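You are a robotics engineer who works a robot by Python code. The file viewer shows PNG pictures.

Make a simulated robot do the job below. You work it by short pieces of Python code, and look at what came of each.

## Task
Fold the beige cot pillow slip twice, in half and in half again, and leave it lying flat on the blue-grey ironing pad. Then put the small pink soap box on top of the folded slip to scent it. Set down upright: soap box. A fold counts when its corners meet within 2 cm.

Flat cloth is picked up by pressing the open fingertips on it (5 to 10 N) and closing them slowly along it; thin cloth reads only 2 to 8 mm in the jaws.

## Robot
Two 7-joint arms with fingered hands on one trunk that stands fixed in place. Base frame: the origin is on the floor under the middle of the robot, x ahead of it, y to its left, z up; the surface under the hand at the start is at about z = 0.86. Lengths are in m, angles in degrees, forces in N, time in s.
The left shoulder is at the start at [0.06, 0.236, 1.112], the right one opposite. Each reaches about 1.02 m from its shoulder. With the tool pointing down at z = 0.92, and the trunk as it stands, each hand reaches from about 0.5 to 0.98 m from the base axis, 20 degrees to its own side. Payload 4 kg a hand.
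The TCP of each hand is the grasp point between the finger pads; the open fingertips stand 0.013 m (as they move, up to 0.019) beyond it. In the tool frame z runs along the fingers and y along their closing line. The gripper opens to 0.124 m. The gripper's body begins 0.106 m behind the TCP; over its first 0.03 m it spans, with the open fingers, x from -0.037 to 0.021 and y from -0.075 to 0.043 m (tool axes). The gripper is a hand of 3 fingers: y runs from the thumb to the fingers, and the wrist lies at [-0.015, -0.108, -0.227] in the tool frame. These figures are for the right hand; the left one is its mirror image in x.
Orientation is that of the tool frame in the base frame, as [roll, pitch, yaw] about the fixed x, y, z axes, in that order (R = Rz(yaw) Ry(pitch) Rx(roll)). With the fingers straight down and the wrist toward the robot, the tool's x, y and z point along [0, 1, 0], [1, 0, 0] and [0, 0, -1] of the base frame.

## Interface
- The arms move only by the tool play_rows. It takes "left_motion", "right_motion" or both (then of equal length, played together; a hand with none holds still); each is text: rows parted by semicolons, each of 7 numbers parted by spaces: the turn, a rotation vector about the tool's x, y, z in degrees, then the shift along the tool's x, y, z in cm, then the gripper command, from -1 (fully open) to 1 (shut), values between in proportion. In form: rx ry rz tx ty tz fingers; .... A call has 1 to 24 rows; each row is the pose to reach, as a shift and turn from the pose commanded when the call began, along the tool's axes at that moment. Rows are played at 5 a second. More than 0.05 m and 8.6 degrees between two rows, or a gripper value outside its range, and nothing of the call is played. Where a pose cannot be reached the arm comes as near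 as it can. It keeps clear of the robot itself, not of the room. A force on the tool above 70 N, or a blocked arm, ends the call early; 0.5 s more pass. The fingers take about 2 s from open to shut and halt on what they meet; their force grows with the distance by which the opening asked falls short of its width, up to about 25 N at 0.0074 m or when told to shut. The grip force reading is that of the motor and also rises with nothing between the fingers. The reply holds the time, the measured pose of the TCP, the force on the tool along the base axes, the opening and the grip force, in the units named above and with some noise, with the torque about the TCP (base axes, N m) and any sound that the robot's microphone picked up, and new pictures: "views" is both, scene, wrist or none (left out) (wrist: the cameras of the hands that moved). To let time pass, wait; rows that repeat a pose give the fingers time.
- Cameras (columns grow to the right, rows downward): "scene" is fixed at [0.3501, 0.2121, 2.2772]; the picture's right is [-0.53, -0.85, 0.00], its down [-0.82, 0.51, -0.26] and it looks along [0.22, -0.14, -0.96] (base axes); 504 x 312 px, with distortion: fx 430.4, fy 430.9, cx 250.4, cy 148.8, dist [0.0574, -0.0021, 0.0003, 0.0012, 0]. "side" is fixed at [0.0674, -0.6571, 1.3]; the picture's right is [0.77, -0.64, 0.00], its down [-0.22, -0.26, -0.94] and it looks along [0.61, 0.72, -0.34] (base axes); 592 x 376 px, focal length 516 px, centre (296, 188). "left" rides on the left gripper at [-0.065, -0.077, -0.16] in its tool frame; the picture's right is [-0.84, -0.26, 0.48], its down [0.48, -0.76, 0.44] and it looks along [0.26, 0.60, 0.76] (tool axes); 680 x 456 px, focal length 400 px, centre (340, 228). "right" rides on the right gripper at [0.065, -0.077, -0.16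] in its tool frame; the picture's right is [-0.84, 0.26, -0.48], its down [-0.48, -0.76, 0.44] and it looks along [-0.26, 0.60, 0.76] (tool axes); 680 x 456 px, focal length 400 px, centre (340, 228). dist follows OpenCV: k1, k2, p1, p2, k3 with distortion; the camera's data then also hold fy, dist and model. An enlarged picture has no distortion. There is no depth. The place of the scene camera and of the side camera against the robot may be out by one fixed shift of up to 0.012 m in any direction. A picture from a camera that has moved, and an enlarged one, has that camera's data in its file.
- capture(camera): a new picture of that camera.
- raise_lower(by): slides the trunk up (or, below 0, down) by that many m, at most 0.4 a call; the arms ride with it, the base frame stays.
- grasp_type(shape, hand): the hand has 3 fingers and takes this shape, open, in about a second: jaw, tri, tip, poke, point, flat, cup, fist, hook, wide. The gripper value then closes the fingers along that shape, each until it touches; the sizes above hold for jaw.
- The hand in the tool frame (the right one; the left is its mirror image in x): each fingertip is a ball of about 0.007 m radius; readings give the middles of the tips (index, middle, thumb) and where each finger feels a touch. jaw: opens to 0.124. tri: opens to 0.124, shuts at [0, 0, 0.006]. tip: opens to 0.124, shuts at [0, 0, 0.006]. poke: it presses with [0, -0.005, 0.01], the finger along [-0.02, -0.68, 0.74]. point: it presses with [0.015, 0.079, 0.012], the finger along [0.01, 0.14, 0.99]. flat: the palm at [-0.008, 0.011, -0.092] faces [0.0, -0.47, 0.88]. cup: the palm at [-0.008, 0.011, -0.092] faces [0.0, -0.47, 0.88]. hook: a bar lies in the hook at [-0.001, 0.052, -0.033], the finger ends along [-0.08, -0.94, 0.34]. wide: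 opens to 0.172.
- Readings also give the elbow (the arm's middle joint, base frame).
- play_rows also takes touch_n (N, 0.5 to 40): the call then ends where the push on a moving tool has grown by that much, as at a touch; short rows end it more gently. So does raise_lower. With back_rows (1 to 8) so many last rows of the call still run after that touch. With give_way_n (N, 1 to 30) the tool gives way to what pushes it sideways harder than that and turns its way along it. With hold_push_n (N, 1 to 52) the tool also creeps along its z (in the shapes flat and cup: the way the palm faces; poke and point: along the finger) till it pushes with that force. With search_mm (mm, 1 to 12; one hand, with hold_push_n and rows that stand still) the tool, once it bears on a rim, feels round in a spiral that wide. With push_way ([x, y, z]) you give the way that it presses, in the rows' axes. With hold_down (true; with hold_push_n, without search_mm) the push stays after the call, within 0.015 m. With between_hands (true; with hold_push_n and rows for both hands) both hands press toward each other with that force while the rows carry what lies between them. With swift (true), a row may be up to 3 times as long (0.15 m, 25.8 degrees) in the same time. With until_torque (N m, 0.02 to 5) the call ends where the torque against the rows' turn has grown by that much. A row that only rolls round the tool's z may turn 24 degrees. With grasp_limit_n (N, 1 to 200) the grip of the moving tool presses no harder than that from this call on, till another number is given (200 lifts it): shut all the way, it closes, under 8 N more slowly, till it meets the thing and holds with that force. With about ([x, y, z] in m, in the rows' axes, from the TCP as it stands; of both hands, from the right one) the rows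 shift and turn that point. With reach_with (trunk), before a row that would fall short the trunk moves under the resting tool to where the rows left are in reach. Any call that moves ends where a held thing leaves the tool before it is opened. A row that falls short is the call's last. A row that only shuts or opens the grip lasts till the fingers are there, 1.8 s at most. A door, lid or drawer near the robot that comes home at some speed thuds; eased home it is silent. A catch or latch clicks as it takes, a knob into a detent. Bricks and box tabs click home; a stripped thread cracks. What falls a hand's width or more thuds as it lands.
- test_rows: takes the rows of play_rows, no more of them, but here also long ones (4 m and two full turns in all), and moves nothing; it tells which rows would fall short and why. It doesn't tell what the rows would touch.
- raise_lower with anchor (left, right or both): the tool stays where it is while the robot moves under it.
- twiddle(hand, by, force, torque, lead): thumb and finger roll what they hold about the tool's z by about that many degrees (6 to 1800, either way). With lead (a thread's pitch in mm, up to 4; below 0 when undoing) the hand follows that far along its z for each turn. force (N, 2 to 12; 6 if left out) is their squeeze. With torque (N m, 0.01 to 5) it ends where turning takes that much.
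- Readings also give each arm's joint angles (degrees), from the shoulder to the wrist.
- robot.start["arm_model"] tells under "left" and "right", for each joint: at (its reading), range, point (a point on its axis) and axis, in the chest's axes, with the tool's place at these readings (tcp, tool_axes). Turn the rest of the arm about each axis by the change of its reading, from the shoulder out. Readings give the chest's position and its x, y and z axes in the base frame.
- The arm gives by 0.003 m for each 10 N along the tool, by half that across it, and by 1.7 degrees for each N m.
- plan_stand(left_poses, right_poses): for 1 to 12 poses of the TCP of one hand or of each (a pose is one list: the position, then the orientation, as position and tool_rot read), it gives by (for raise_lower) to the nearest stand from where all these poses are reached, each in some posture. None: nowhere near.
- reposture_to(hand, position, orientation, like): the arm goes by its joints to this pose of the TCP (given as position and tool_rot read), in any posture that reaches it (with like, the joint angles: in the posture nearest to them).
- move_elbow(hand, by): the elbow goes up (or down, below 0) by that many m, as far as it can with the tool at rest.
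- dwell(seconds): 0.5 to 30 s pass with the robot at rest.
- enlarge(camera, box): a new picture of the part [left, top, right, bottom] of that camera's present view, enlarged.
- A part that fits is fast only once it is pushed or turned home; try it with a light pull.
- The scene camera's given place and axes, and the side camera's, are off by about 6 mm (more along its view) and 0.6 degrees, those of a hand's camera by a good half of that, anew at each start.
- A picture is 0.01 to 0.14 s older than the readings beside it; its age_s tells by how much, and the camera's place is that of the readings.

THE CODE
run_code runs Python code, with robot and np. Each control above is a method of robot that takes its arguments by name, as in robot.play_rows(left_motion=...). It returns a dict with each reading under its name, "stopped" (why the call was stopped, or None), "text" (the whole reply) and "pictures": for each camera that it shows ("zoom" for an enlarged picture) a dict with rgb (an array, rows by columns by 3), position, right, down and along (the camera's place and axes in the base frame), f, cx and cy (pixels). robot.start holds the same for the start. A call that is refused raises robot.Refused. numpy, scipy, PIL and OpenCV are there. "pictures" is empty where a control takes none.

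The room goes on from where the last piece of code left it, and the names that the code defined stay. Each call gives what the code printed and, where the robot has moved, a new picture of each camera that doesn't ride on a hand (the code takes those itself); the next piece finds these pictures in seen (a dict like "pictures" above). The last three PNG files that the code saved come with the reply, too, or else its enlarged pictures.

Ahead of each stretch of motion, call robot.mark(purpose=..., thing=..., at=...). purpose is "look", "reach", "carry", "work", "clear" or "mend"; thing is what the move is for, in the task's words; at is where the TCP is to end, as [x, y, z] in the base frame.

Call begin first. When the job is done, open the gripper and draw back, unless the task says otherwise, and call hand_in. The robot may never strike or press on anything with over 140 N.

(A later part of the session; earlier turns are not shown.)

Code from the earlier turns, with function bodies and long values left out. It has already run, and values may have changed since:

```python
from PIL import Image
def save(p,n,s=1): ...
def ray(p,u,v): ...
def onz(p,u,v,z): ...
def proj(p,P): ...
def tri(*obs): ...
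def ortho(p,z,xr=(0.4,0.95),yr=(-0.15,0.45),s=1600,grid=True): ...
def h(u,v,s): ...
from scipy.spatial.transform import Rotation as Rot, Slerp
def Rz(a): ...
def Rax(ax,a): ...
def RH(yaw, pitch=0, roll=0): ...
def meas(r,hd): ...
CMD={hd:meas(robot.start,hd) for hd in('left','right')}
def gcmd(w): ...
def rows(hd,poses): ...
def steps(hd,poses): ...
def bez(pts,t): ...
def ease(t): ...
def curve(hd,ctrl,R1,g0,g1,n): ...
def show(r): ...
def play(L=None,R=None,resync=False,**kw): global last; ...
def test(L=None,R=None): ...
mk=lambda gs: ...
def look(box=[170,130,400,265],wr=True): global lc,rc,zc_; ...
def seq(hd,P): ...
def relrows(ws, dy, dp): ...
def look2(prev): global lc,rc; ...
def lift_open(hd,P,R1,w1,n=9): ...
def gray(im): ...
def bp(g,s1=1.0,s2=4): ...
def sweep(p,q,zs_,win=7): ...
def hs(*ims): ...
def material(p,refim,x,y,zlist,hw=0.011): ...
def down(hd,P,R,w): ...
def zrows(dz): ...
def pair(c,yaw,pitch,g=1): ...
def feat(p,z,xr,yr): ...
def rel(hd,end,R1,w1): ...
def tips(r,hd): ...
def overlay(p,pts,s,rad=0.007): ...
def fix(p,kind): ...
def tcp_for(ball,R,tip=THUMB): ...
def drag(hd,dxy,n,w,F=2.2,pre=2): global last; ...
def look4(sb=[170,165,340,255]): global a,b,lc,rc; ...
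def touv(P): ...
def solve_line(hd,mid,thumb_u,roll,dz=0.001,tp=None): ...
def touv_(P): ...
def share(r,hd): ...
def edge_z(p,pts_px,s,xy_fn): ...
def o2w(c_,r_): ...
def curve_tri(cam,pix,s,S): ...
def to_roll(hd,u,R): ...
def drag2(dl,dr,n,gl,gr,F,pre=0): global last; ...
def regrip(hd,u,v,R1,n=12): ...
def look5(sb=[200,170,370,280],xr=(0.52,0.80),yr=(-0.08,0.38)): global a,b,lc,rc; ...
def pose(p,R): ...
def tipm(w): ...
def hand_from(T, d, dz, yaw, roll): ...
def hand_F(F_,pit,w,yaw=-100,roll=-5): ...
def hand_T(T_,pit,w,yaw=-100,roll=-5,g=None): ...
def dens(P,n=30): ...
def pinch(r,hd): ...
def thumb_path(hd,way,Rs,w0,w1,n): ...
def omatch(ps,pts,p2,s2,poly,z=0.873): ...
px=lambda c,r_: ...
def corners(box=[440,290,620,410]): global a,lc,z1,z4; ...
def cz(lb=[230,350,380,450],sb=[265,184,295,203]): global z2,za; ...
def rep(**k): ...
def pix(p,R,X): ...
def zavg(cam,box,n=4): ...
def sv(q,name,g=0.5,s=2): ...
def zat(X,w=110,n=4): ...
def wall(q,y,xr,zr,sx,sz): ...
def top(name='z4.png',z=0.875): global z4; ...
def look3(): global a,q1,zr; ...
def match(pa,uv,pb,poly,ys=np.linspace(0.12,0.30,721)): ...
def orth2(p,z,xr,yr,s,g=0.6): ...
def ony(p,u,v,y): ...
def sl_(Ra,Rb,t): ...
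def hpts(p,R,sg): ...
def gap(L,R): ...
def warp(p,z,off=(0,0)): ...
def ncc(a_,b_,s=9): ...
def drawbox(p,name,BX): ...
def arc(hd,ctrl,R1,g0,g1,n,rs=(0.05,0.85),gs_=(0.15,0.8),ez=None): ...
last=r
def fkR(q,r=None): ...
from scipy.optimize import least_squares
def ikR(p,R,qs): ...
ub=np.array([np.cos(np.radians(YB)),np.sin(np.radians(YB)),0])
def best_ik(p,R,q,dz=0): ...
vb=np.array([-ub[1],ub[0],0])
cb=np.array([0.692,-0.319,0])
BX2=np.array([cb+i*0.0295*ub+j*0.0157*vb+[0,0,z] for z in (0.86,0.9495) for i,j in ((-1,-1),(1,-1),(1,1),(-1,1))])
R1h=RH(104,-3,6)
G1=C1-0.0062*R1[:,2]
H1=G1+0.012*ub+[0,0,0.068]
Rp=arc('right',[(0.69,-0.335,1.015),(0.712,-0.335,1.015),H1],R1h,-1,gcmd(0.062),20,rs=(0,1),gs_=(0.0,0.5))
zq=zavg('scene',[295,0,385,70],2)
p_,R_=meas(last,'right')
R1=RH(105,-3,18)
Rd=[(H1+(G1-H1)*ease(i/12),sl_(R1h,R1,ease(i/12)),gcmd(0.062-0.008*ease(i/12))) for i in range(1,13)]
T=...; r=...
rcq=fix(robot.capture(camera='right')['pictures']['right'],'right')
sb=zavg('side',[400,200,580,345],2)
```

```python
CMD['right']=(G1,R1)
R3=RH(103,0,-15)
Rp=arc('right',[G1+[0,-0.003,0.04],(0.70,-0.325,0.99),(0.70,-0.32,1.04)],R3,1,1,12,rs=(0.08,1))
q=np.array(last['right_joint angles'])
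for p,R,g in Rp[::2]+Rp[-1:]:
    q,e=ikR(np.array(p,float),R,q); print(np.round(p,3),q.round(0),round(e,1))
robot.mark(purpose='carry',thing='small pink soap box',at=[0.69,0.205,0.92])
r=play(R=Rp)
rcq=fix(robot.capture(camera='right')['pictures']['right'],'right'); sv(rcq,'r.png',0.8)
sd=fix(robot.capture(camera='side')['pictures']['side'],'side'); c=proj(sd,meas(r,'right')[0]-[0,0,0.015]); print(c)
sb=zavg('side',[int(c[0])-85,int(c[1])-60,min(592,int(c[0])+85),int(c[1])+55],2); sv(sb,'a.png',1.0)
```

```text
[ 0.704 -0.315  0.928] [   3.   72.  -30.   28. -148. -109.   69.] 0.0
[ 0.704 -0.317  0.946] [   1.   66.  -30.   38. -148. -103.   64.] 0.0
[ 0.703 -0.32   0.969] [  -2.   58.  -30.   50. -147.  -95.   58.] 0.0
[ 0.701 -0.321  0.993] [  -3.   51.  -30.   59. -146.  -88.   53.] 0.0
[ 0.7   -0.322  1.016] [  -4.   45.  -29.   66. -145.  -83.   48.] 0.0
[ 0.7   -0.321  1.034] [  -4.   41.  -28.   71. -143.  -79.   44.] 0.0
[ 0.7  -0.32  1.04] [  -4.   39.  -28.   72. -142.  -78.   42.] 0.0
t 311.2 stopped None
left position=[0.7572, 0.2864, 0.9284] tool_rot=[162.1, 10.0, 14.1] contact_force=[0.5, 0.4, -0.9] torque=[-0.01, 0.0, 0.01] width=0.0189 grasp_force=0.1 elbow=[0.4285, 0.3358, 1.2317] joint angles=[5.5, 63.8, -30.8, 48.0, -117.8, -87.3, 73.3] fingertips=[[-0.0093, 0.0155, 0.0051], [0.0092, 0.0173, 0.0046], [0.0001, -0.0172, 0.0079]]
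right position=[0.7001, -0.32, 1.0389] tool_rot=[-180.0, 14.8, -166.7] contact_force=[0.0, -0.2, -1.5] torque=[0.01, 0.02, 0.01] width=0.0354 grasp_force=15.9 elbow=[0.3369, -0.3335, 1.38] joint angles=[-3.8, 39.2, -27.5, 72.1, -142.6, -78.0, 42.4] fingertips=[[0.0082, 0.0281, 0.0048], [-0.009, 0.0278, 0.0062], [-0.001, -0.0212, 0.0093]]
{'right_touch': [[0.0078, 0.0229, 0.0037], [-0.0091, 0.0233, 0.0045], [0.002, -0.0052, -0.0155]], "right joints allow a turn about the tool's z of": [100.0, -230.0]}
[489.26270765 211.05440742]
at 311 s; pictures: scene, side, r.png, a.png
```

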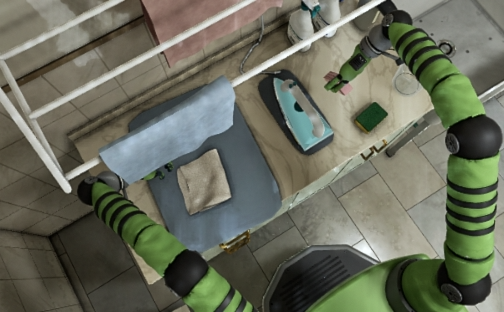

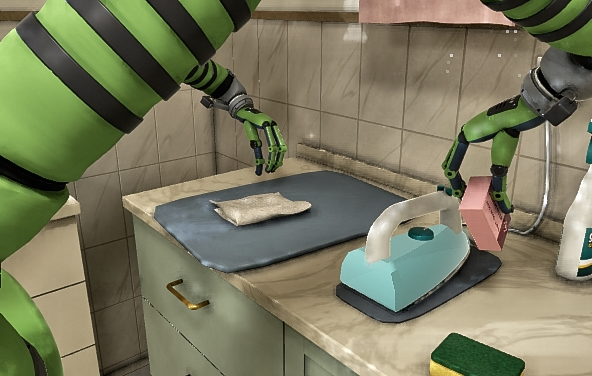

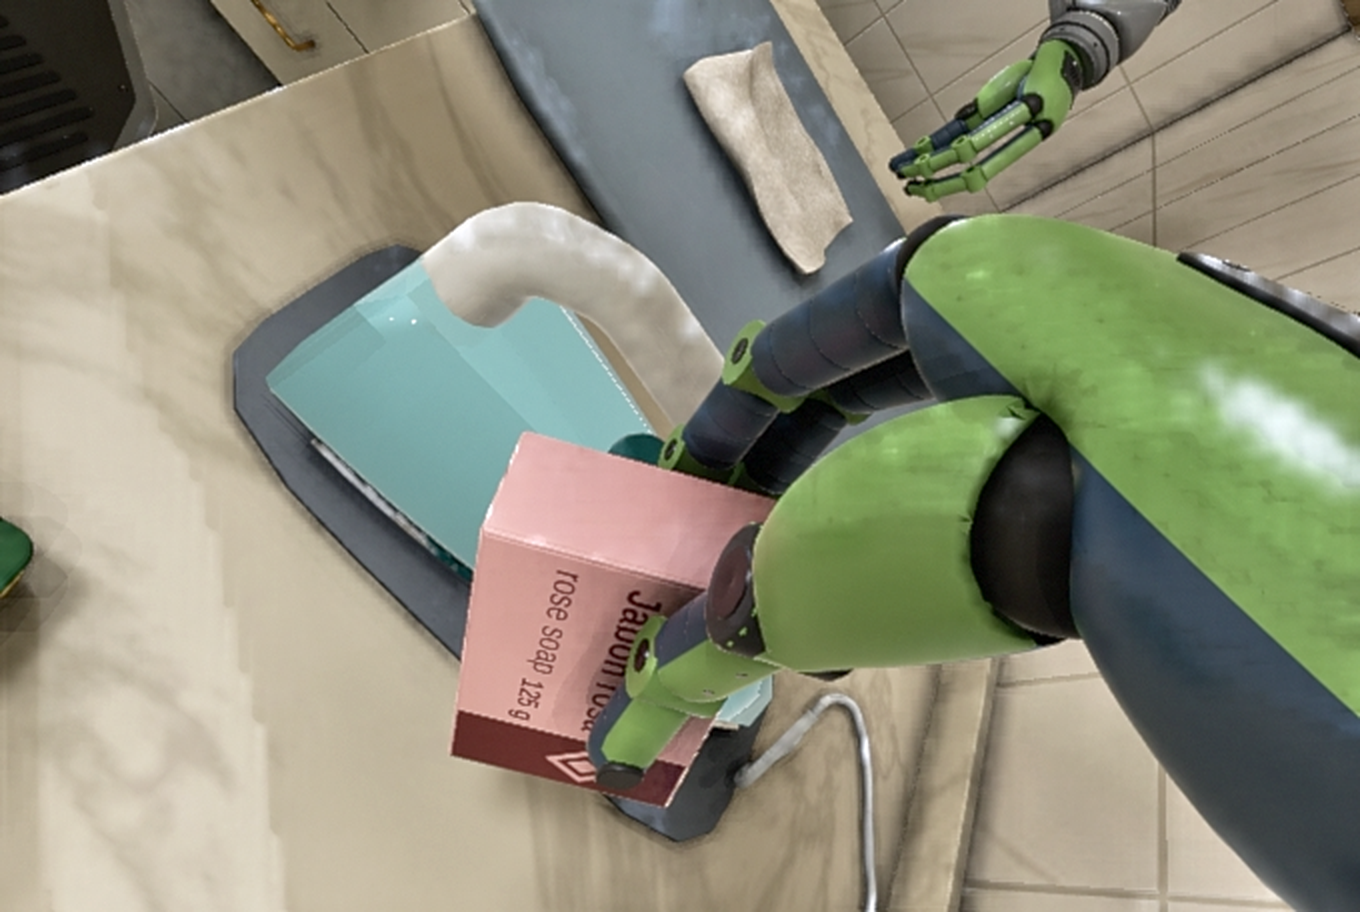

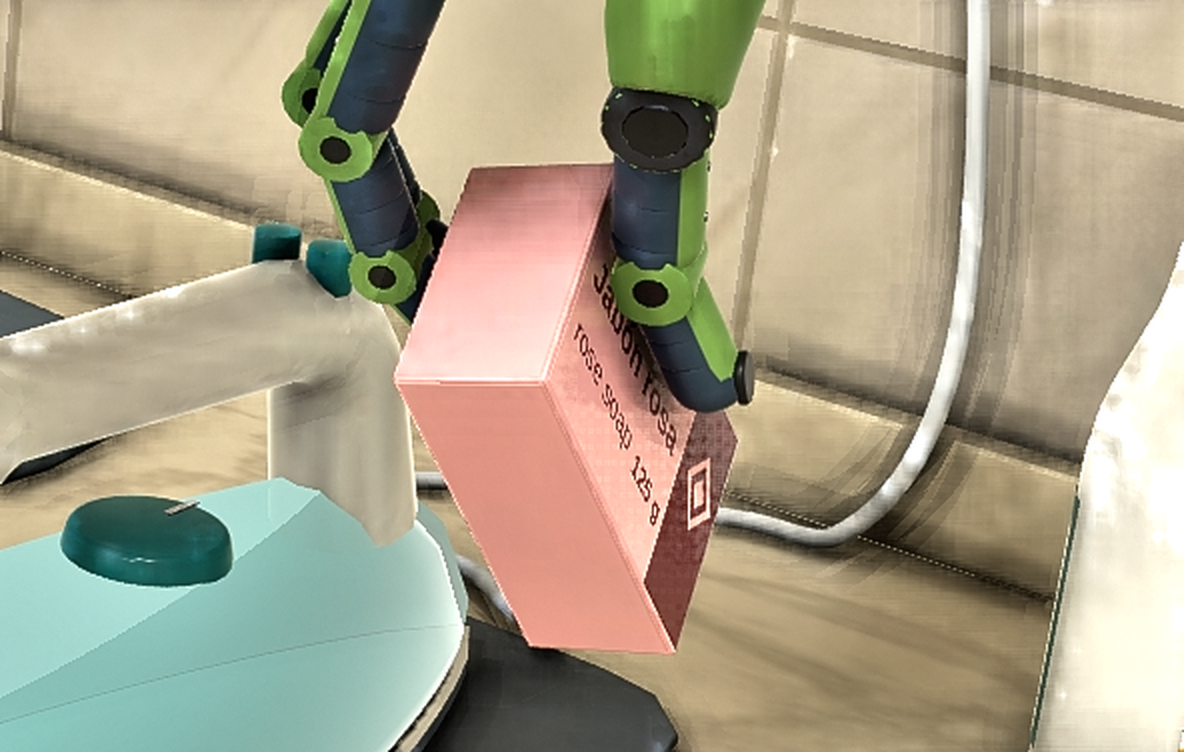

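```python
Lb,Wb,Hb=0.0893,0.0314,0.0595
def cor(i,j,k): return np.array([i*Lb/2,j*Wb/2,k*Hb])
def fitbox(obs,pT,RT,x0):
    def f(x):
        Rb=RT@Rot.from_rotvec(x[3:6]).as_matrix(); pb=pT+RT@x[:3]; o=[]
        for p,c,uv in obs:
            X=pb+Rb@cor(*c)+(x[6:9] if p is not rcq else 0); d=np.linalg.norm(X-np.array(p['position']))
            o+=list((proj(p,X)-np.array(uv)/2)*d/p['f']*1000)
        return np.r_[o,x[6:9]*100]
    s=least_squares(f,x0); print('res mm',np.abs(s.fun).max().round(2),'side offset',s.x[6:9].round(4)); return s.x
pT,RT=meas(last,'right')
Rn=RH(90,0,-72).T; x0=np.r_[0.03,0,0.02,Rot.from_matrix(Rn).as_rotvec(),0,0,0]
obs=[(rcq,(-1,-1,0),(481,530)),(rcq,(-1,1,0),(522,432)),(rcq,(1,-1,0),(451,754)),(rcq,(1,-1,1),(667,806)),
     (sb,(-1,-1,0),(543,382)),(sb,(-1,1,0),(395,381)),(sb,(-1,1,1),(472,169)),(sb,(1,-1,0),(674,654)),(sb,(1,-1,1),(738,435)),(sb,(1,1,0),(529,646))]
xb=fitbox(obs,pT,RT,x0); pBT=xb[:3]; RBT=Rot.from_rotvec(xb[3:6]).as_matrix(); print(pBT.round(4),RBT.round(3))
def place(c,psi):
    R=Rz(psi)@RBT.T; return np.array(c)-R@pBT,R
for psi in (-10,0,10):
    p,R=place((0.70,0.205,0.8765),psi); print(psi,p.round(4),Rot.from_matrix(R).as_euler('xyz',degrees=True).round(1),'d',R[:,2].round(2))
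    for nm,t in dict(cam=(0.068,-0.085,-0.17),wrist=(-0.015,-0.108,-0.227),index=(0.008,0.028,0.005),knuckle=(0.012,0.055,-0.05),thumbj=(0.004,-0.015,-0.016),thumbb=(0.008,-0.03,-0.07)).items(): print('   ',nm,(p+R@np.array(t)).round(3))
```

```text
res mm 0.48 side offset [-0.0004  0.0013  0.0027]
[ 0.0368 -0.0009  0.0287] [[-0.309  0.01  -0.951]
 [-0.233  0.969  0.085]
 [ 0.922  0.248 -0.297]]
-10 [0.6838 0.2011 0.9201] [163.9  72.  168.2] d [ 0.95  0.08 -0.3 ]
    cam [0.507 0.107 0.899]
    wrist [0.479 0.074 0.993]
    index [0.684 0.23  0.913]
    knuckle [0.629 0.252 0.928]
    thumbj [0.668 0.185 0.92 ]
    thumbb [0.617 0.166 0.931]
0 [0.6847 0.1984 0.9201] [163.9  72.  178.2] d [ 0.92  0.25 -0.3 ]
    cam [0.527 0.075 0.899]
    wrist [0.505 0.037 0.993]
    index [0.68  0.227 0.913]
    knuckle [0.622 0.239 0.928]
    thumbj [0.672 0.18  0.92 ]
    thumbb [0.625 0.152 0.931]
10 [0.6861 0.1958 0.9201] [ 163.9   72.  -171.8] d [ 0.87  0.4  -0.3 ]
    cam [0.552 0.046 0.899]
    wrist [0.537 0.006 0.993]
    index [0.677 0.223 0.913]
    knuckle [0.617 0.225 0.928]
    thumbj [0.677 0.175 0.92 ]
    thumbb [0.635 0.14  0.931]
at 311 s; pictures: none, as the robot has not moved
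```

```python
PSI=-8; CB=np.array([0.70,0.203,0.8755])
Rbx=Rz(PSI)@Rax([0,1,0],1.0)
R2=Rbx@RBT.T; G2=CB-R2@pBT; H2=G2+[0,0,0.04]; print(G2.round(4))
CMD['right']=meas(last,'right'); CMD['left']=meas(last,'left')
def boxpts(p,R): return np.array([p+R@(pBT+RBT@cor(i,j,k)) for i in(-1,1) for j in(-1,1) for k in (0,1)])
def scan(Rp,pr=True):
    q=np.array(last['right_joint angles']); mx=0
    for p,R,g in Rp:
        qn,e=ikR(np.array(p,float),R,q); J_=fkR(qn)[2]; B_=boxpts(p,R); mx=max(mx,np.abs(qn-q).max())
        if pr: print(p.round(3),qn.round(0),'dq',np.abs(qn-q).max().round(0),'elb',J_[3].round(2),'boxlow',B_[:,2].min().round(3),'y',B_[:,1].min().round(2),B_[:,1].max().round(2))
        q=qn
    return round(mx,1)
for rs in ((0,0.35),(0,0.6),(0,0.9),(0.3,0.95),(0.5,0.97)):
    Rp=arc('right',[(0.705,-0.31,1.15),(0.70,-0.05,1.12),(H2[0],H2[1]-0.02,1.08),H2],R2,1,1,24,rs=rs); print(rs,scan(Rp,False),steps('right',Rp))
for pl_,yaw in (((0.745,0.37,0.985),-76),((0.74,0.38,0.99),-65),((0.73,0.39,1.0),-55)):
    Rl_=RH(yaw,18,-10); pl_=np.array(pl_); print(pix(pl_,Rl_,(0.76,0.245,0.876)),pix(pl_,Rl_,(0.70,0.2,0.9)),np.linalg.norm(pl_+Rl_@np.array([0.015,-0.108,-0.227])-[0.06,0.236,1.112]).round(3))
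```

```text
[0.6847 0.1985 0.9194]
(0, 0.35) 21.0 [0.031 8.179]
(0, 0.6) 19.1 [0.031 5.023]
(0, 0.9) 20.1 [0.031 3.349]
(0.3, 0.95) 31.1 [0.031 4.636]
(0.5, 0.97) 35.8 [0.031 6.412]
[393. 278.] [453. 209.] 0.758
[419. 268.] [490. 207.] 0.726
[441. 264.] [520. 212.] 0.692
at 311 s; pictures: none, as the robot has not moved
```

```python
Rp=arc('right',[(0.705,-0.31,1.15),(0.70,-0.05,1.12),(H2[0],H2[1]-0.02,1.08),H2],R2,1,1,24,rs=(0,0.6)); scan(Rp)
print()
for xm in (0.70,0.74):
  for zt in (1.10,1.15):
    for dy in (0,15,30):
        Rp=arc('right',[(xm,-0.31,1.15),(xm+0.02,-0.05,zt),(H2[0],H2[1]-0.02,1.08),H2],R2,1,1,24,rs=(0,0.7))
        Rp=[(p,Rz(dy*np.sin(np.pi*(i+1)/24)**2)@R,g) for i,(p,R,g) in enumerate(Rp)]
        print(xm,zt,dy,scan(Rp,False),steps('right',Rp))
```

```text
[ 0.701 -0.317  1.053] [  -4.   38.  -27.   73. -142.  -77.   42.] dq 2.0 elb [ 0.33 -0.33  1.39] boxlow 0.975 y -0.34 -0.29
[ 0.701 -0.309  1.068] [  -5.   35.  -27.   76. -141.  -74.   41.] dq 2.0 elb [ 0.32 -0.33  1.4 ] boxlow 0.99 y -0.33 -0.28
[ 0.702 -0.295  1.081] [  -7.   33.  -26.   79. -140.  -71.   40.] dq 3.0 elb [ 0.31 -0.33  1.41] boxlow 1.004 y -0.32 -0.27
[ 0.702 -0.276  1.092] [  -9.   30.  -25.   83. -139.  -67.   38.] dq 4.0 elb [ 0.29 -0.33  1.42] boxlow 1.016 y -0.3 -0.25
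[ 0.702 -0.253  1.1  ] [ -10.   28.  -24.   87. -137.  -61.   36.] dq 5.0 elb [ 0.28 -0.33  1.43] boxlow 1.025 y -0.28 -0.23
[ 0.701 -0.228  1.105] [ -12.   25.  -23.   92. -134.  -55.   33.] dq 6.0 elb [ 0.26 -0.33  1.44] boxlow 1.031 y -0.25 -0.2
[ 0.701 -0.201  1.109] [ -13.   23.  -20.   97. -129.  -49.   28.] dq 6.0 elb [ 0.25 -0.33  1.45] boxlow 1.037 y -0.22 -0.17
[ 0.7   -0.172  1.11 ] [ -13.   22.  -17.  102. -123.  -42.   21.] dq 7.0 elb [ 0.24 -0.33  1.46] boxlow 1.04 y -0.19 -0.15
[ 0.699 -0.142  1.11 ] [ -13.   21.  -13.  106. -114.  -36.   11.] dq 10.0 elb [ 0.24 -0.33  1.46] boxlow 1.043 y -0.16 -0.12
[ 0.698 -0.112  1.108] [ -13.   22.  -10.  111. -100.  -31.   -3.] dq 15.0 elb [ 0.24 -0.33  1.46] boxlow 1.045 y -0.13 -0.09
[ 0.697 -0.081  1.105] [-14.  23.  -8. 114. -82. -29. -23.] dq 19.0 elb [ 0.25 -0.32  1.46] boxlow 1.046 y -0.1 -0.05
[ 0.696 -0.05   1.101] [-19.  25. -11. 117. -63. -32. -41.] dq 19.0 elb [ 0.26 -0.3   1.46] boxlow 1.046 y -0.07 -0.02
[ 0.695 -0.019  1.095] [-24.  28. -13. 119. -48. -38. -55.] dq 15.0 elb [ 0.27 -0.27  1.45] boxlow 1.046 y -0.04 0.01
[0.694 0.012 1.089] [-28.  32. -14. 120. -37. -44. -65.] dq 11.0 elb [ 0.28 -0.24  1.45] boxlow 1.044 y -0.01 0.04
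[0.692 0.041 1.081] [-31.  35. -14. 119. -32. -45. -67.] dq 5.0 elb [ 0.29 -0.22  1.44] boxlow 1.036 y 0.02 0.07
[0.691 0.069 1.071] [-33.  38. -14. 118. -28. -45. -69.] dq 4.0 elb [ 0.3  -0.2   1.43] boxlow 1.027 y 0.05 0.1
[0.69  0.096 1.061] [-36.  41. -14. 116. -24. -45. -71.] dq 4.0 elb [ 0.3  -0.18  1.43] boxlow 1.016 y 0.08 0.12
[0.688 0.121 1.049] [-37.  44. -13. 114. -21. -46. -72.] dq 3.0 elb [ 0.31 -0.16  1.42] boxlow 1.004 y 0.1 0.15
[0.687 0.143 1.035] [-39.  47. -13. 113. -18. -47. -73.] dq 3.0 elb [ 0.31 -0.14  1.41] boxlow 0.991 y 0.13 0.17
[0.686 0.162 1.021] [-40.  50. -13. 111. -15. -48. -74.] dq 3.0 elb [ 0.32 -0.12  1.39] boxlow 0.976 y 0.14 0.19
[0.686 0.177 1.005] [-41.  53. -12. 109. -14. -49. -75.] dq 3.0 elb [ 0.33 -0.11  1.38] boxlow 0.96 y 0.16 0.2
[0.685 0.188 0.989] [-41.  55. -12. 108. -12. -50. -75.] dq 3.0 elb [ 0.33 -0.09  1.37] boxlow 0.944 y 0.17 0.21
[0.685 0.195 0.973] [-41.  58. -12. 107. -12. -51. -76.] dq 2.0 elb [ 0.34 -0.08  1.36] boxlow 0.928 y 0.18 0.22
[0.685 0.198 0.959] [-41.  60. -12. 106. -11. -52. -76.] dq 2.0 elb [ 0.34 -0.08  1.35] boxlow 0.915 y 0.18 0.22

0.7 1.1 0 18.6 [0.031 4.305]
0.7 1.1 15 15.1 [0.031 4.552]
0.7 1.1 30 15.0 [0.031 5.284]
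0.7 1.15 0 20.0 [0.032 4.305]
0.7 1.15 15 15.8 [0.032 4.552]
0.7 1.15 30 15.3 [0.032 5.284]
0.74 1.1 0 19.3 [0.031 4.305]
0.74 1.1 15 15.7 [0.031 4.552]
0.74 1.1 30 15.1 [0.031 5.284]
0.74 1.15 0 20.6 [0.032 4.305]
0.74 1.15 15 16.4 [0.032 4.552]
0.74 1.15 30 15.4 [0.032 5.284]
at 311 s; pictures: none, as the robot has not moved
```

```python
Rp=arc('right',[(0.70,-0.315,1.165),(0.715,-0.05,1.12),(H2[0],H2[1]-0.02,1.08),H2],R2,1,1,24,rs=(0,0.7))
Rp=[(p,Rz(15*np.sin(np.pi*(i+1)/24)**2)@R,g) for i,(p,R,g) in enumerate(Rp)]
RL5=RH(-65,18,-10); gl=gcmd(0.019)
Lp=arc('left',[(0.752,0.32,0.96),(0.74,0.38,0.99)],RL5,gl,gcmd(0.05),14,rs=(0,1)); Lp=Lp+[Lp[-1]]*10
t=robot.test_rows(left_motion=rows('left',Lp),right_motion=rows('right',Rp))['text']; print(t); print(min(gap(Lp,Rp)),[round(float(boxpts(p,R)[:,2].min()),3) for p,R,g in Rp[3:10]])
if 'every row is in reach' in t:
    robot.mark(purpose='carry',thing='small pink soap box',at=[float(x) for x in G2])
    r=play(L=Lp,R=Rp)
    pT,RT=meas(r,'right'); BP=boxpts(pT,RT)[[0,4,6,2,1,5,7,3]]; print(BP.round(4))
    rcq=fix(robot.capture(camera='right')['pictures']['right'],'right'); drawbox(rcq,'r.png',BP)
    sb=zavg('side',[170,130,340,238],2); drawbox(sb,'a.png',BP)
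    vl=zavg('left',[390,130,630,291],2); drawbox(vl,'z1.png',BP)
```

```text
every row is in reach
left fingertips at the last pose, as now bent (base frame): [[0.739, 0.363, 0.989], [0.755, 0.369, 0.987], [0.731, 0.393, 0.975]]
right fingertips at the last pose, as now bent (base frame): [[0.687, 0.227, 0.954], [0.693, 0.227, 0.969], [0.698, 0.179, 0.957]]
0.156 [1.02, 1.029, 1.036, 1.041, 1.044, 1.046, 1.046]
t 317.0 stopped None
left position=[0.7385, 0.3828, 0.9891] tool_rot=[162.1, 10.3, 24.9] contact_force=[0.2, -0.3, -1.3] torque=[0.02, 0.01, 0.03] width=0.0507 grasp_force=0.1 elbow=[0.3981, 0.3799, 1.2731] joint angles=[9.4, 55.1, -33.8, 52.3, -116.1, -87.9, 76.8] fingertips=[[-0.0078, 0.032, 0.0051], [0.0091, 0.0315, 0.0054], [0.0007, -0.0334, 0.008]]
right position=[0.6858, 0.2002, 0.9591] tool_rot=[164.1, 70.9, 170.5] contact_force=[-0.4, 0.8, -1.4] torque=[-0.02, 0.02, -0.02] width=0.0353 grasp_force=15.9 elbow=[0.3614, -0.1145, 1.3421] joint angles=[-33.0, 58.2, -2.4, 106.3, -11.1, -50.3, -84.6] fingertips=[[0.0088, 0.027, 0.0059], [-0.01, 0.0282, 0.0054], [-0.0001, -0.02, 0.0088]]
{'right_touch': [[0.0088, 0.0226, 0.0047], [-0.0081, 0.0232, 0.0038], [0.003, -0.0034, -0.015]], "left joints allow a turn about the tool's z of": [20.0, -100.0], "right joints allow a turn about the tool's z of": [360.0, -210.0]}
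[[0.6546 0.1953 0.916 ]
 [0.7431 0.1831 0.9143]
 [0.7474 0.2142 0.9143]
 [0.6589 0.2264 0.916 ]
 [0.6558 0.1952 0.9755]
 [0.7442 0.183  0.9738]
 [0.7485 0.2141 0.9738]
 [0.6601 0.2263 0.9755]]
at 317 s; pictures: scene, side, r.png, a.png, z1.png
```

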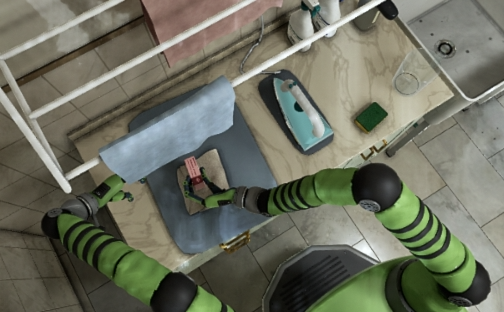

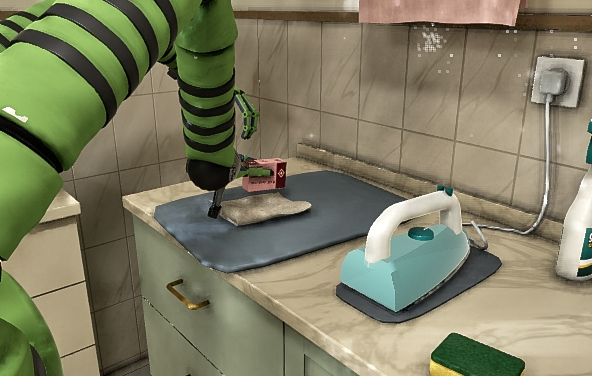

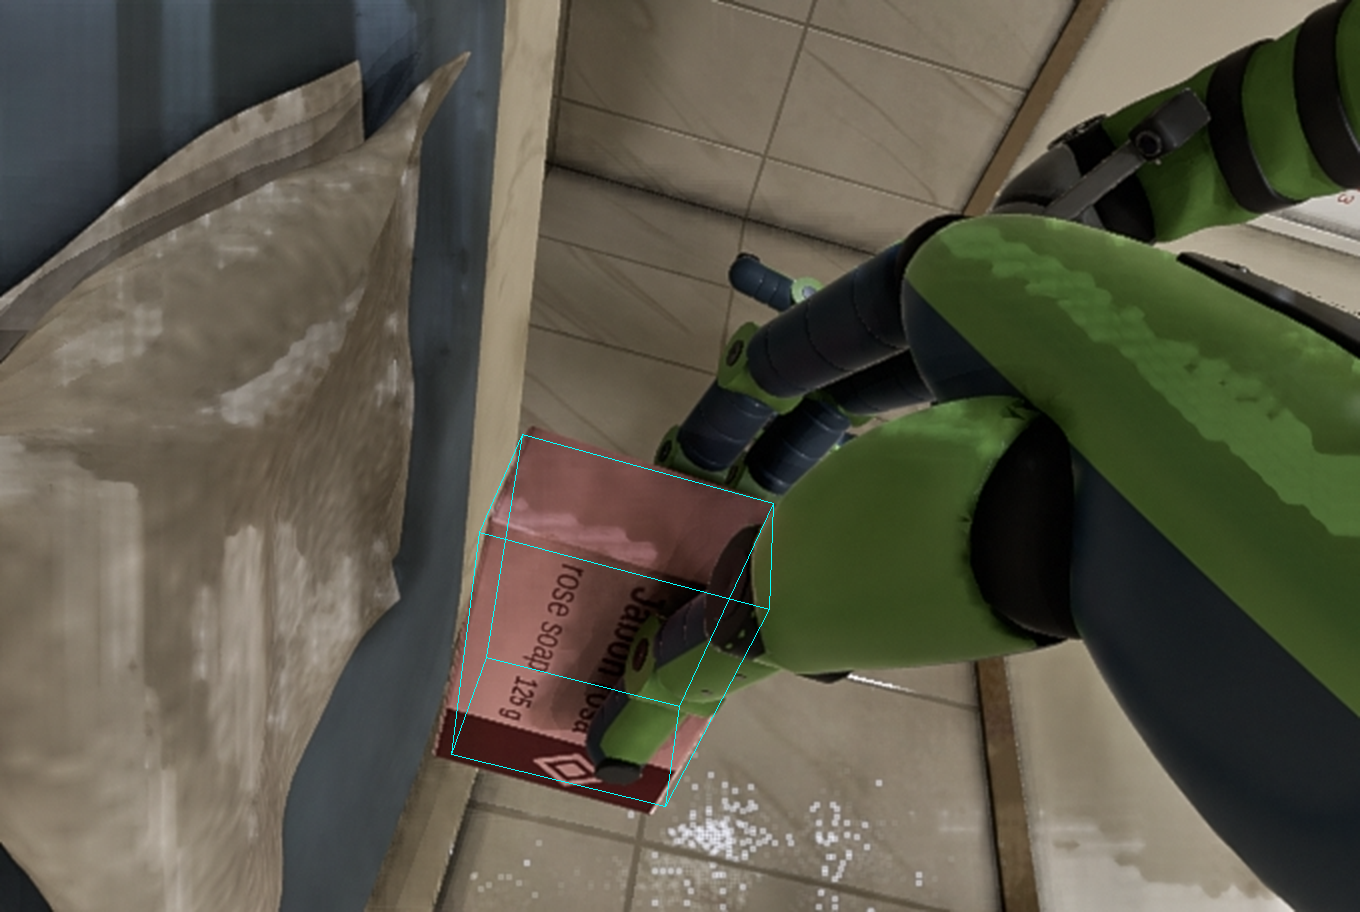

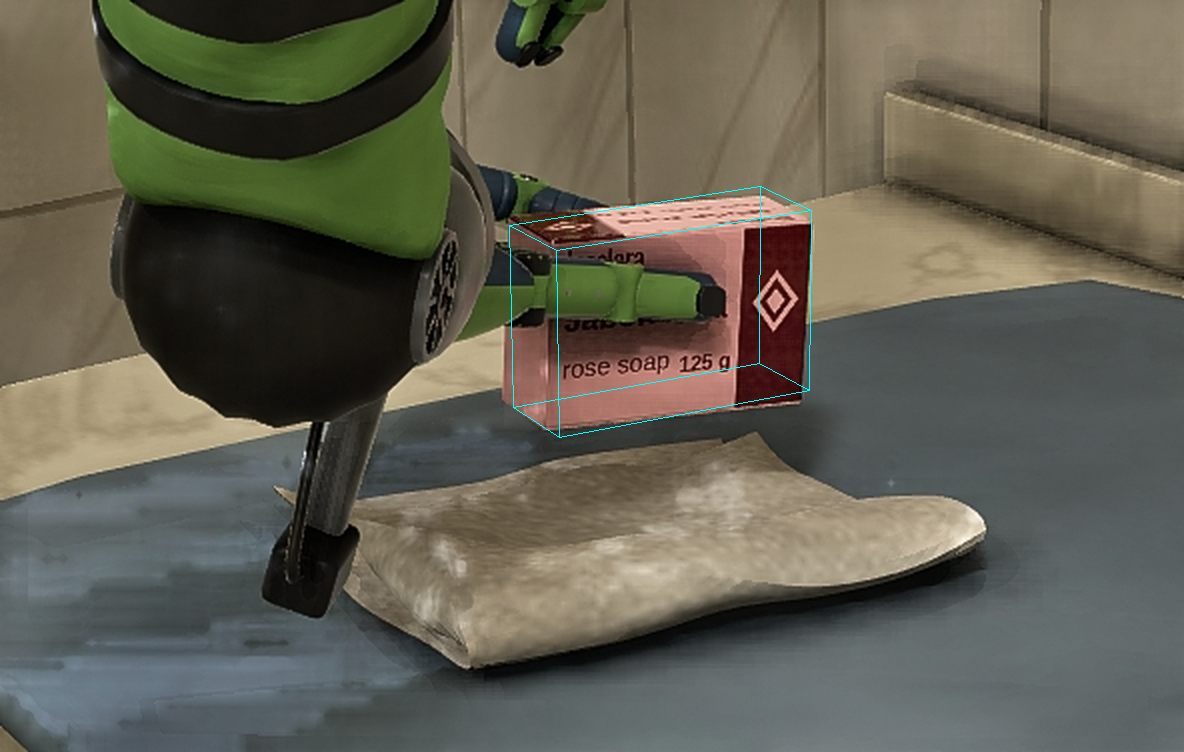

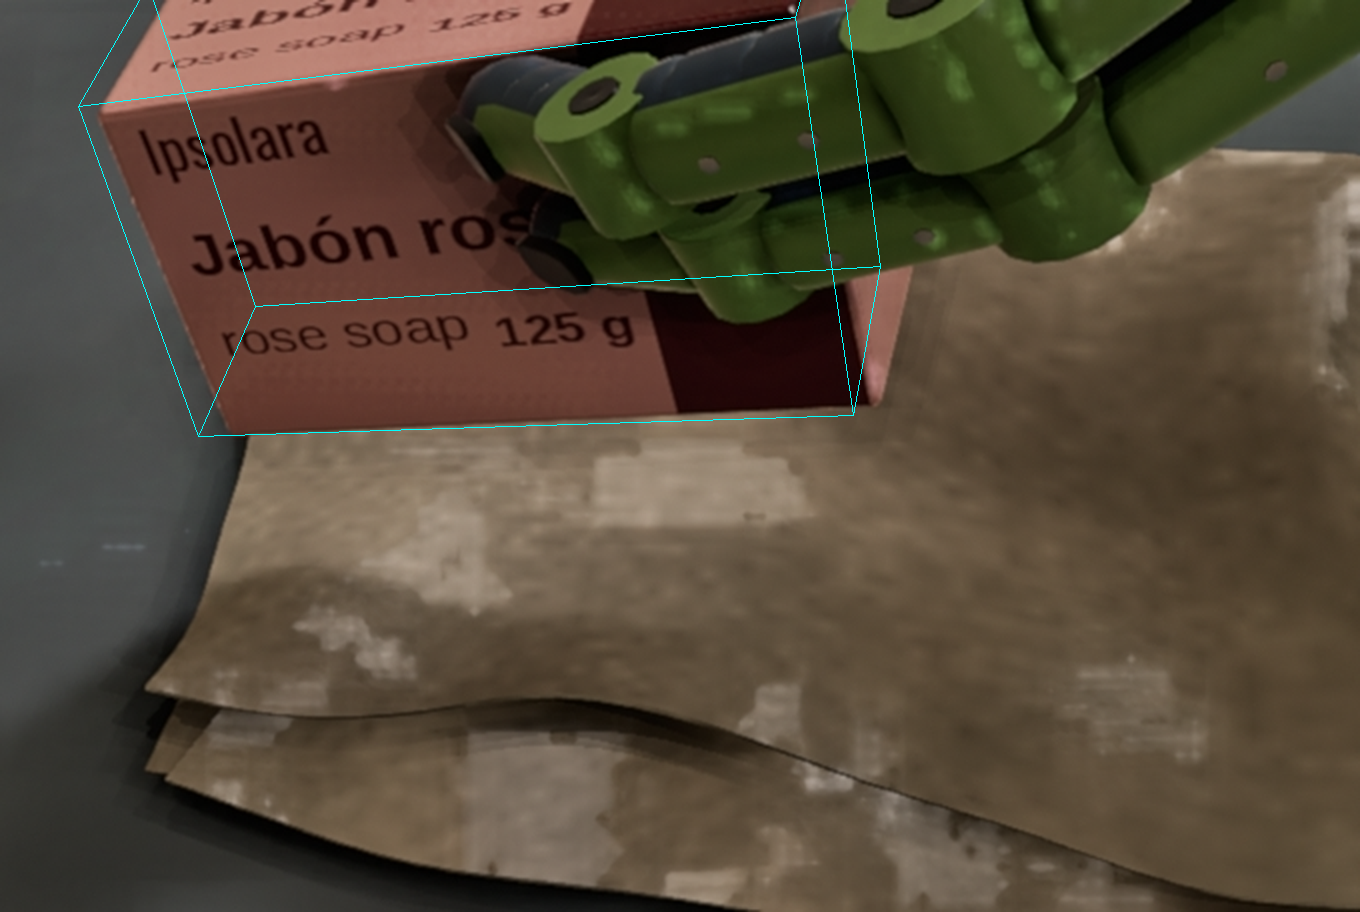

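```python
p0,R0_=CMD['right']
zz=[0.006,0.012,0.018,0.024,0.029,0.032,0.034,0.036,0.0375,0.039,0.040,0.041,0.042]
Rp=[(p0-np.array([0,0,z]),R2,1.0) for z in zz]
r=play(R=Rp,touch_n=5)
pT,RT=meas(r,'right'); BP=boxpts(pT,RT)[[0,4,6,2,1,5,7,3]]; print(BP[:4].round(4),'lens',(pT+RT@np.array([0.065,-0.077,-0.16])).round(4))
sb=zavg('side',[180,150,330,245],2); drawbox(sb,'a.png',BP)
vl=zavg('left',[390,140,630,301],2); drawbox(vl,'z1.png',BP)
```

```text
t 320.1 stopped None
left position=[0.7384, 0.3828, 0.9892] tool_rot=[162.1, 10.3, 24.9] contact_force=[0.0, -0.3, 1.0] torque=[0.01, 0.02, -0.03] width=0.0507 grasp_force=0.1 elbow=[0.3981, 0.3799, 1.2731] joint angles=[9.4, 55.1, -33.8, 52.3, -116.1, -87.9, 76.8] fingertips=[[-0.0078, 0.032, 0.0051], [0.0091, 0.0315, 0.0054], [0.0007, -0.0334, 0.008]]
right position=[0.6873, 0.1994, 0.9181] tool_rot=[163.6, 71.0, 170.0] contact_force=[0.1, 0.1, 0.9] torque=[0.01, -0.03, 0.0] width=0.0331 grasp_force=15.7 elbow=[0.3788, -0.1021, 1.3149] joint angles=[-31.9, 63.3, -2.9, 104.5, -12.1, -53.8, -84.5] fingertips=[[0.0083, 0.0267, 0.0057], [-0.01, 0.0282, 0.0054], [0.0, -0.0205, 0.0079]]
{'right_touch': [[0.0075, 0.0233, 0.0049], [-0.0093, 0.0246, 0.004], [0.0034, -0.0037, -0.0159]], "right joints allow a turn about the tool's z of": [120.0, -200.0]}
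[[0.6562 0.1946 0.875 ]
 [0.7447 0.1824 0.8734]
 [0.749  0.2135 0.8735]
 [0.6605 0.2258 0.875 ]] lens [0.5231 0.1075 0.8995]
at 320 s; pictures: scene, side, a.png, z1.png
```

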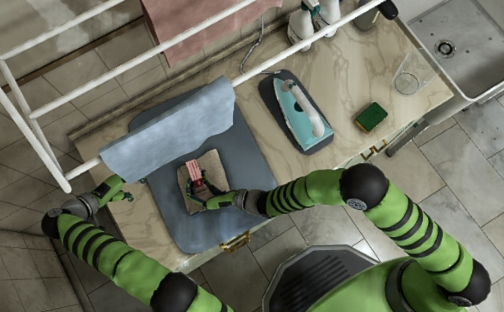

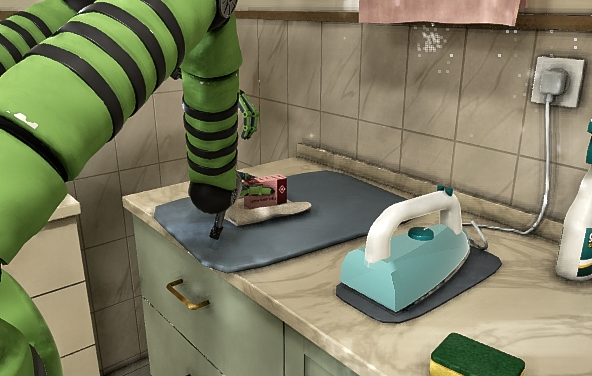

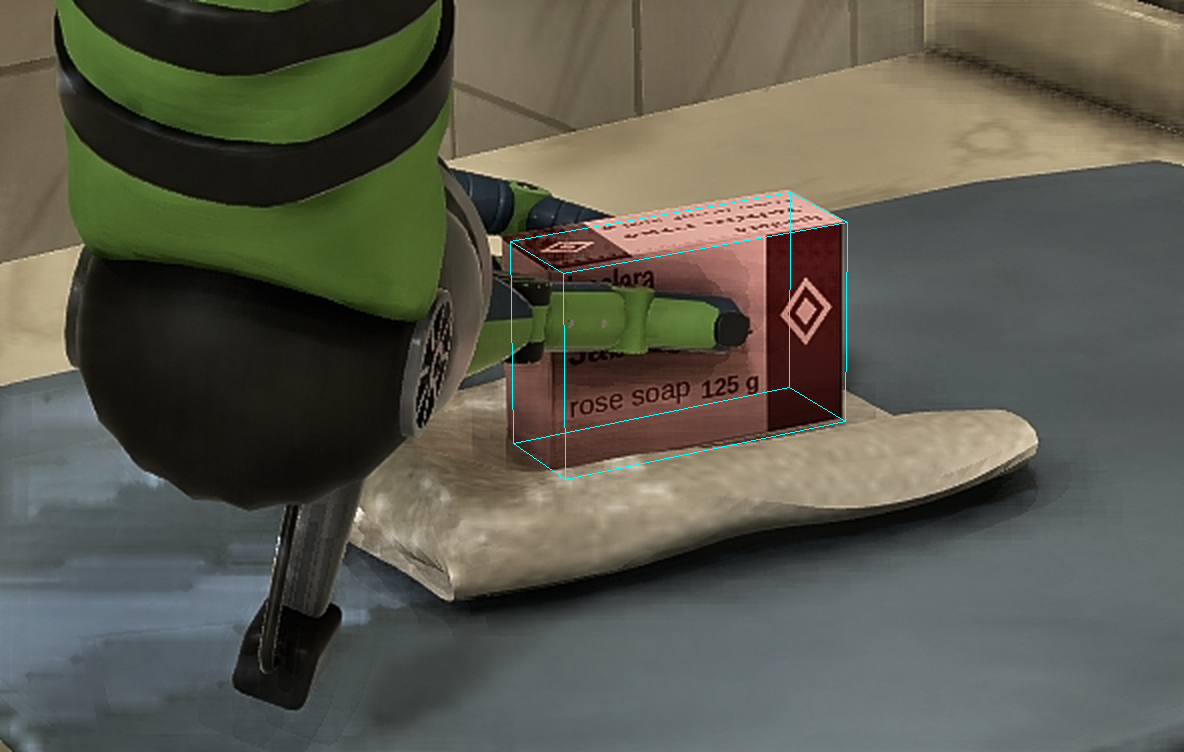

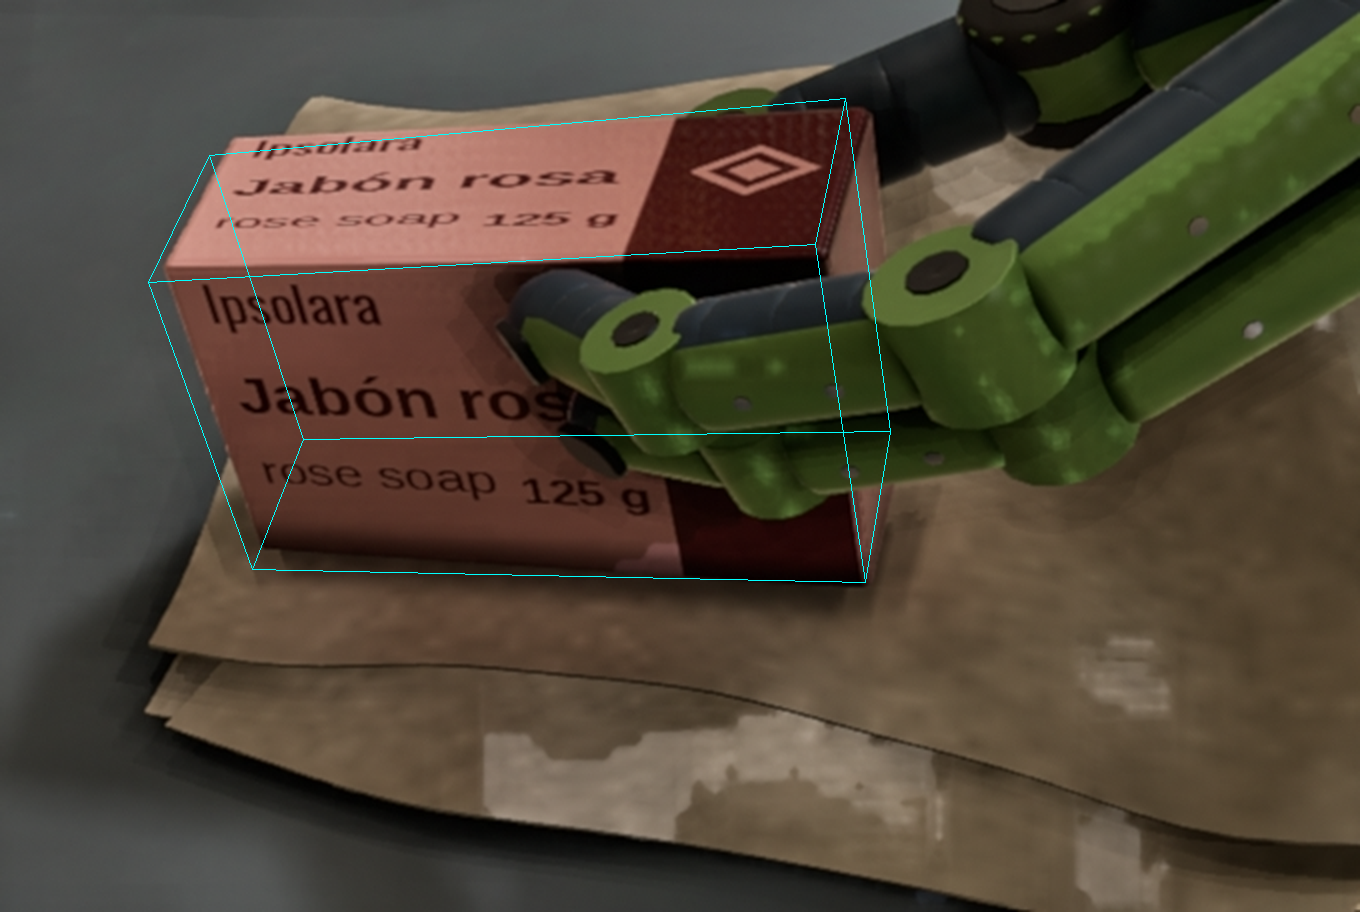

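```python
p0,R0_=CMD['right']
robot.mark(purpose='clear',thing='small pink soap box',at=[0.58,0.06,1.04])
r=play(R=[(p0,R0_,gcmd(w)) for w in (0.040,0.052,0.068)])
sb=zavg('side',[180,150,330,245],2); drawbox(sb,'a.png',BP)
vl=zavg('left',[390,140,630,301],2); drawbox(vl,'z1.png',BP)
```

```text
t 322.0 stopped None
left position=[0.7385, 0.3828, 0.9892] tool_rot=[162.1, 10.3, 24.9] contact_force=[0.8, 0.4, 0.3] torque=[0.0, 0.01, 0.01] width=0.0507 grasp_force=0.1 elbow=[0.3981, 0.3799, 1.2731] joint angles=[9.4, 55.1, -33.8, 52.3, -116.1, -87.9, 76.8] fingertips=[[-0.0078, 0.032, 0.0051], [0.0091, 0.0315, 0.0054], [0.0007, -0.0334, 0.008]]
right position=[0.6875, 0.1997, 0.9177] tool_rot=[163.9, 71.0, 170.3] contact_force=[0.5, -0.8, 0.2] torque=[-0.01, 0.02, -0.02] width=0.068 grasp_force=0.1 elbow=[0.3786, -0.1018, 1.3115] joint angles=[-31.9, 63.3, -2.9, 104.5, -12.1, -53.7, -84.5] fingertips=[[0.008, 0.0402, 0.0051], [-0.0093, 0.0414, 0.0047], [-0.001, -0.0427, 0.0062]]
{'left_mean force': [0.06, -0.04, -0.01], 'right_mean force': [-0.09, -0.09, 0.04], "right joints allow a turn about the tool's z of": [120.0, -200.0]}
at 322 s; pictures: scene, side, a.png, z1.png
```

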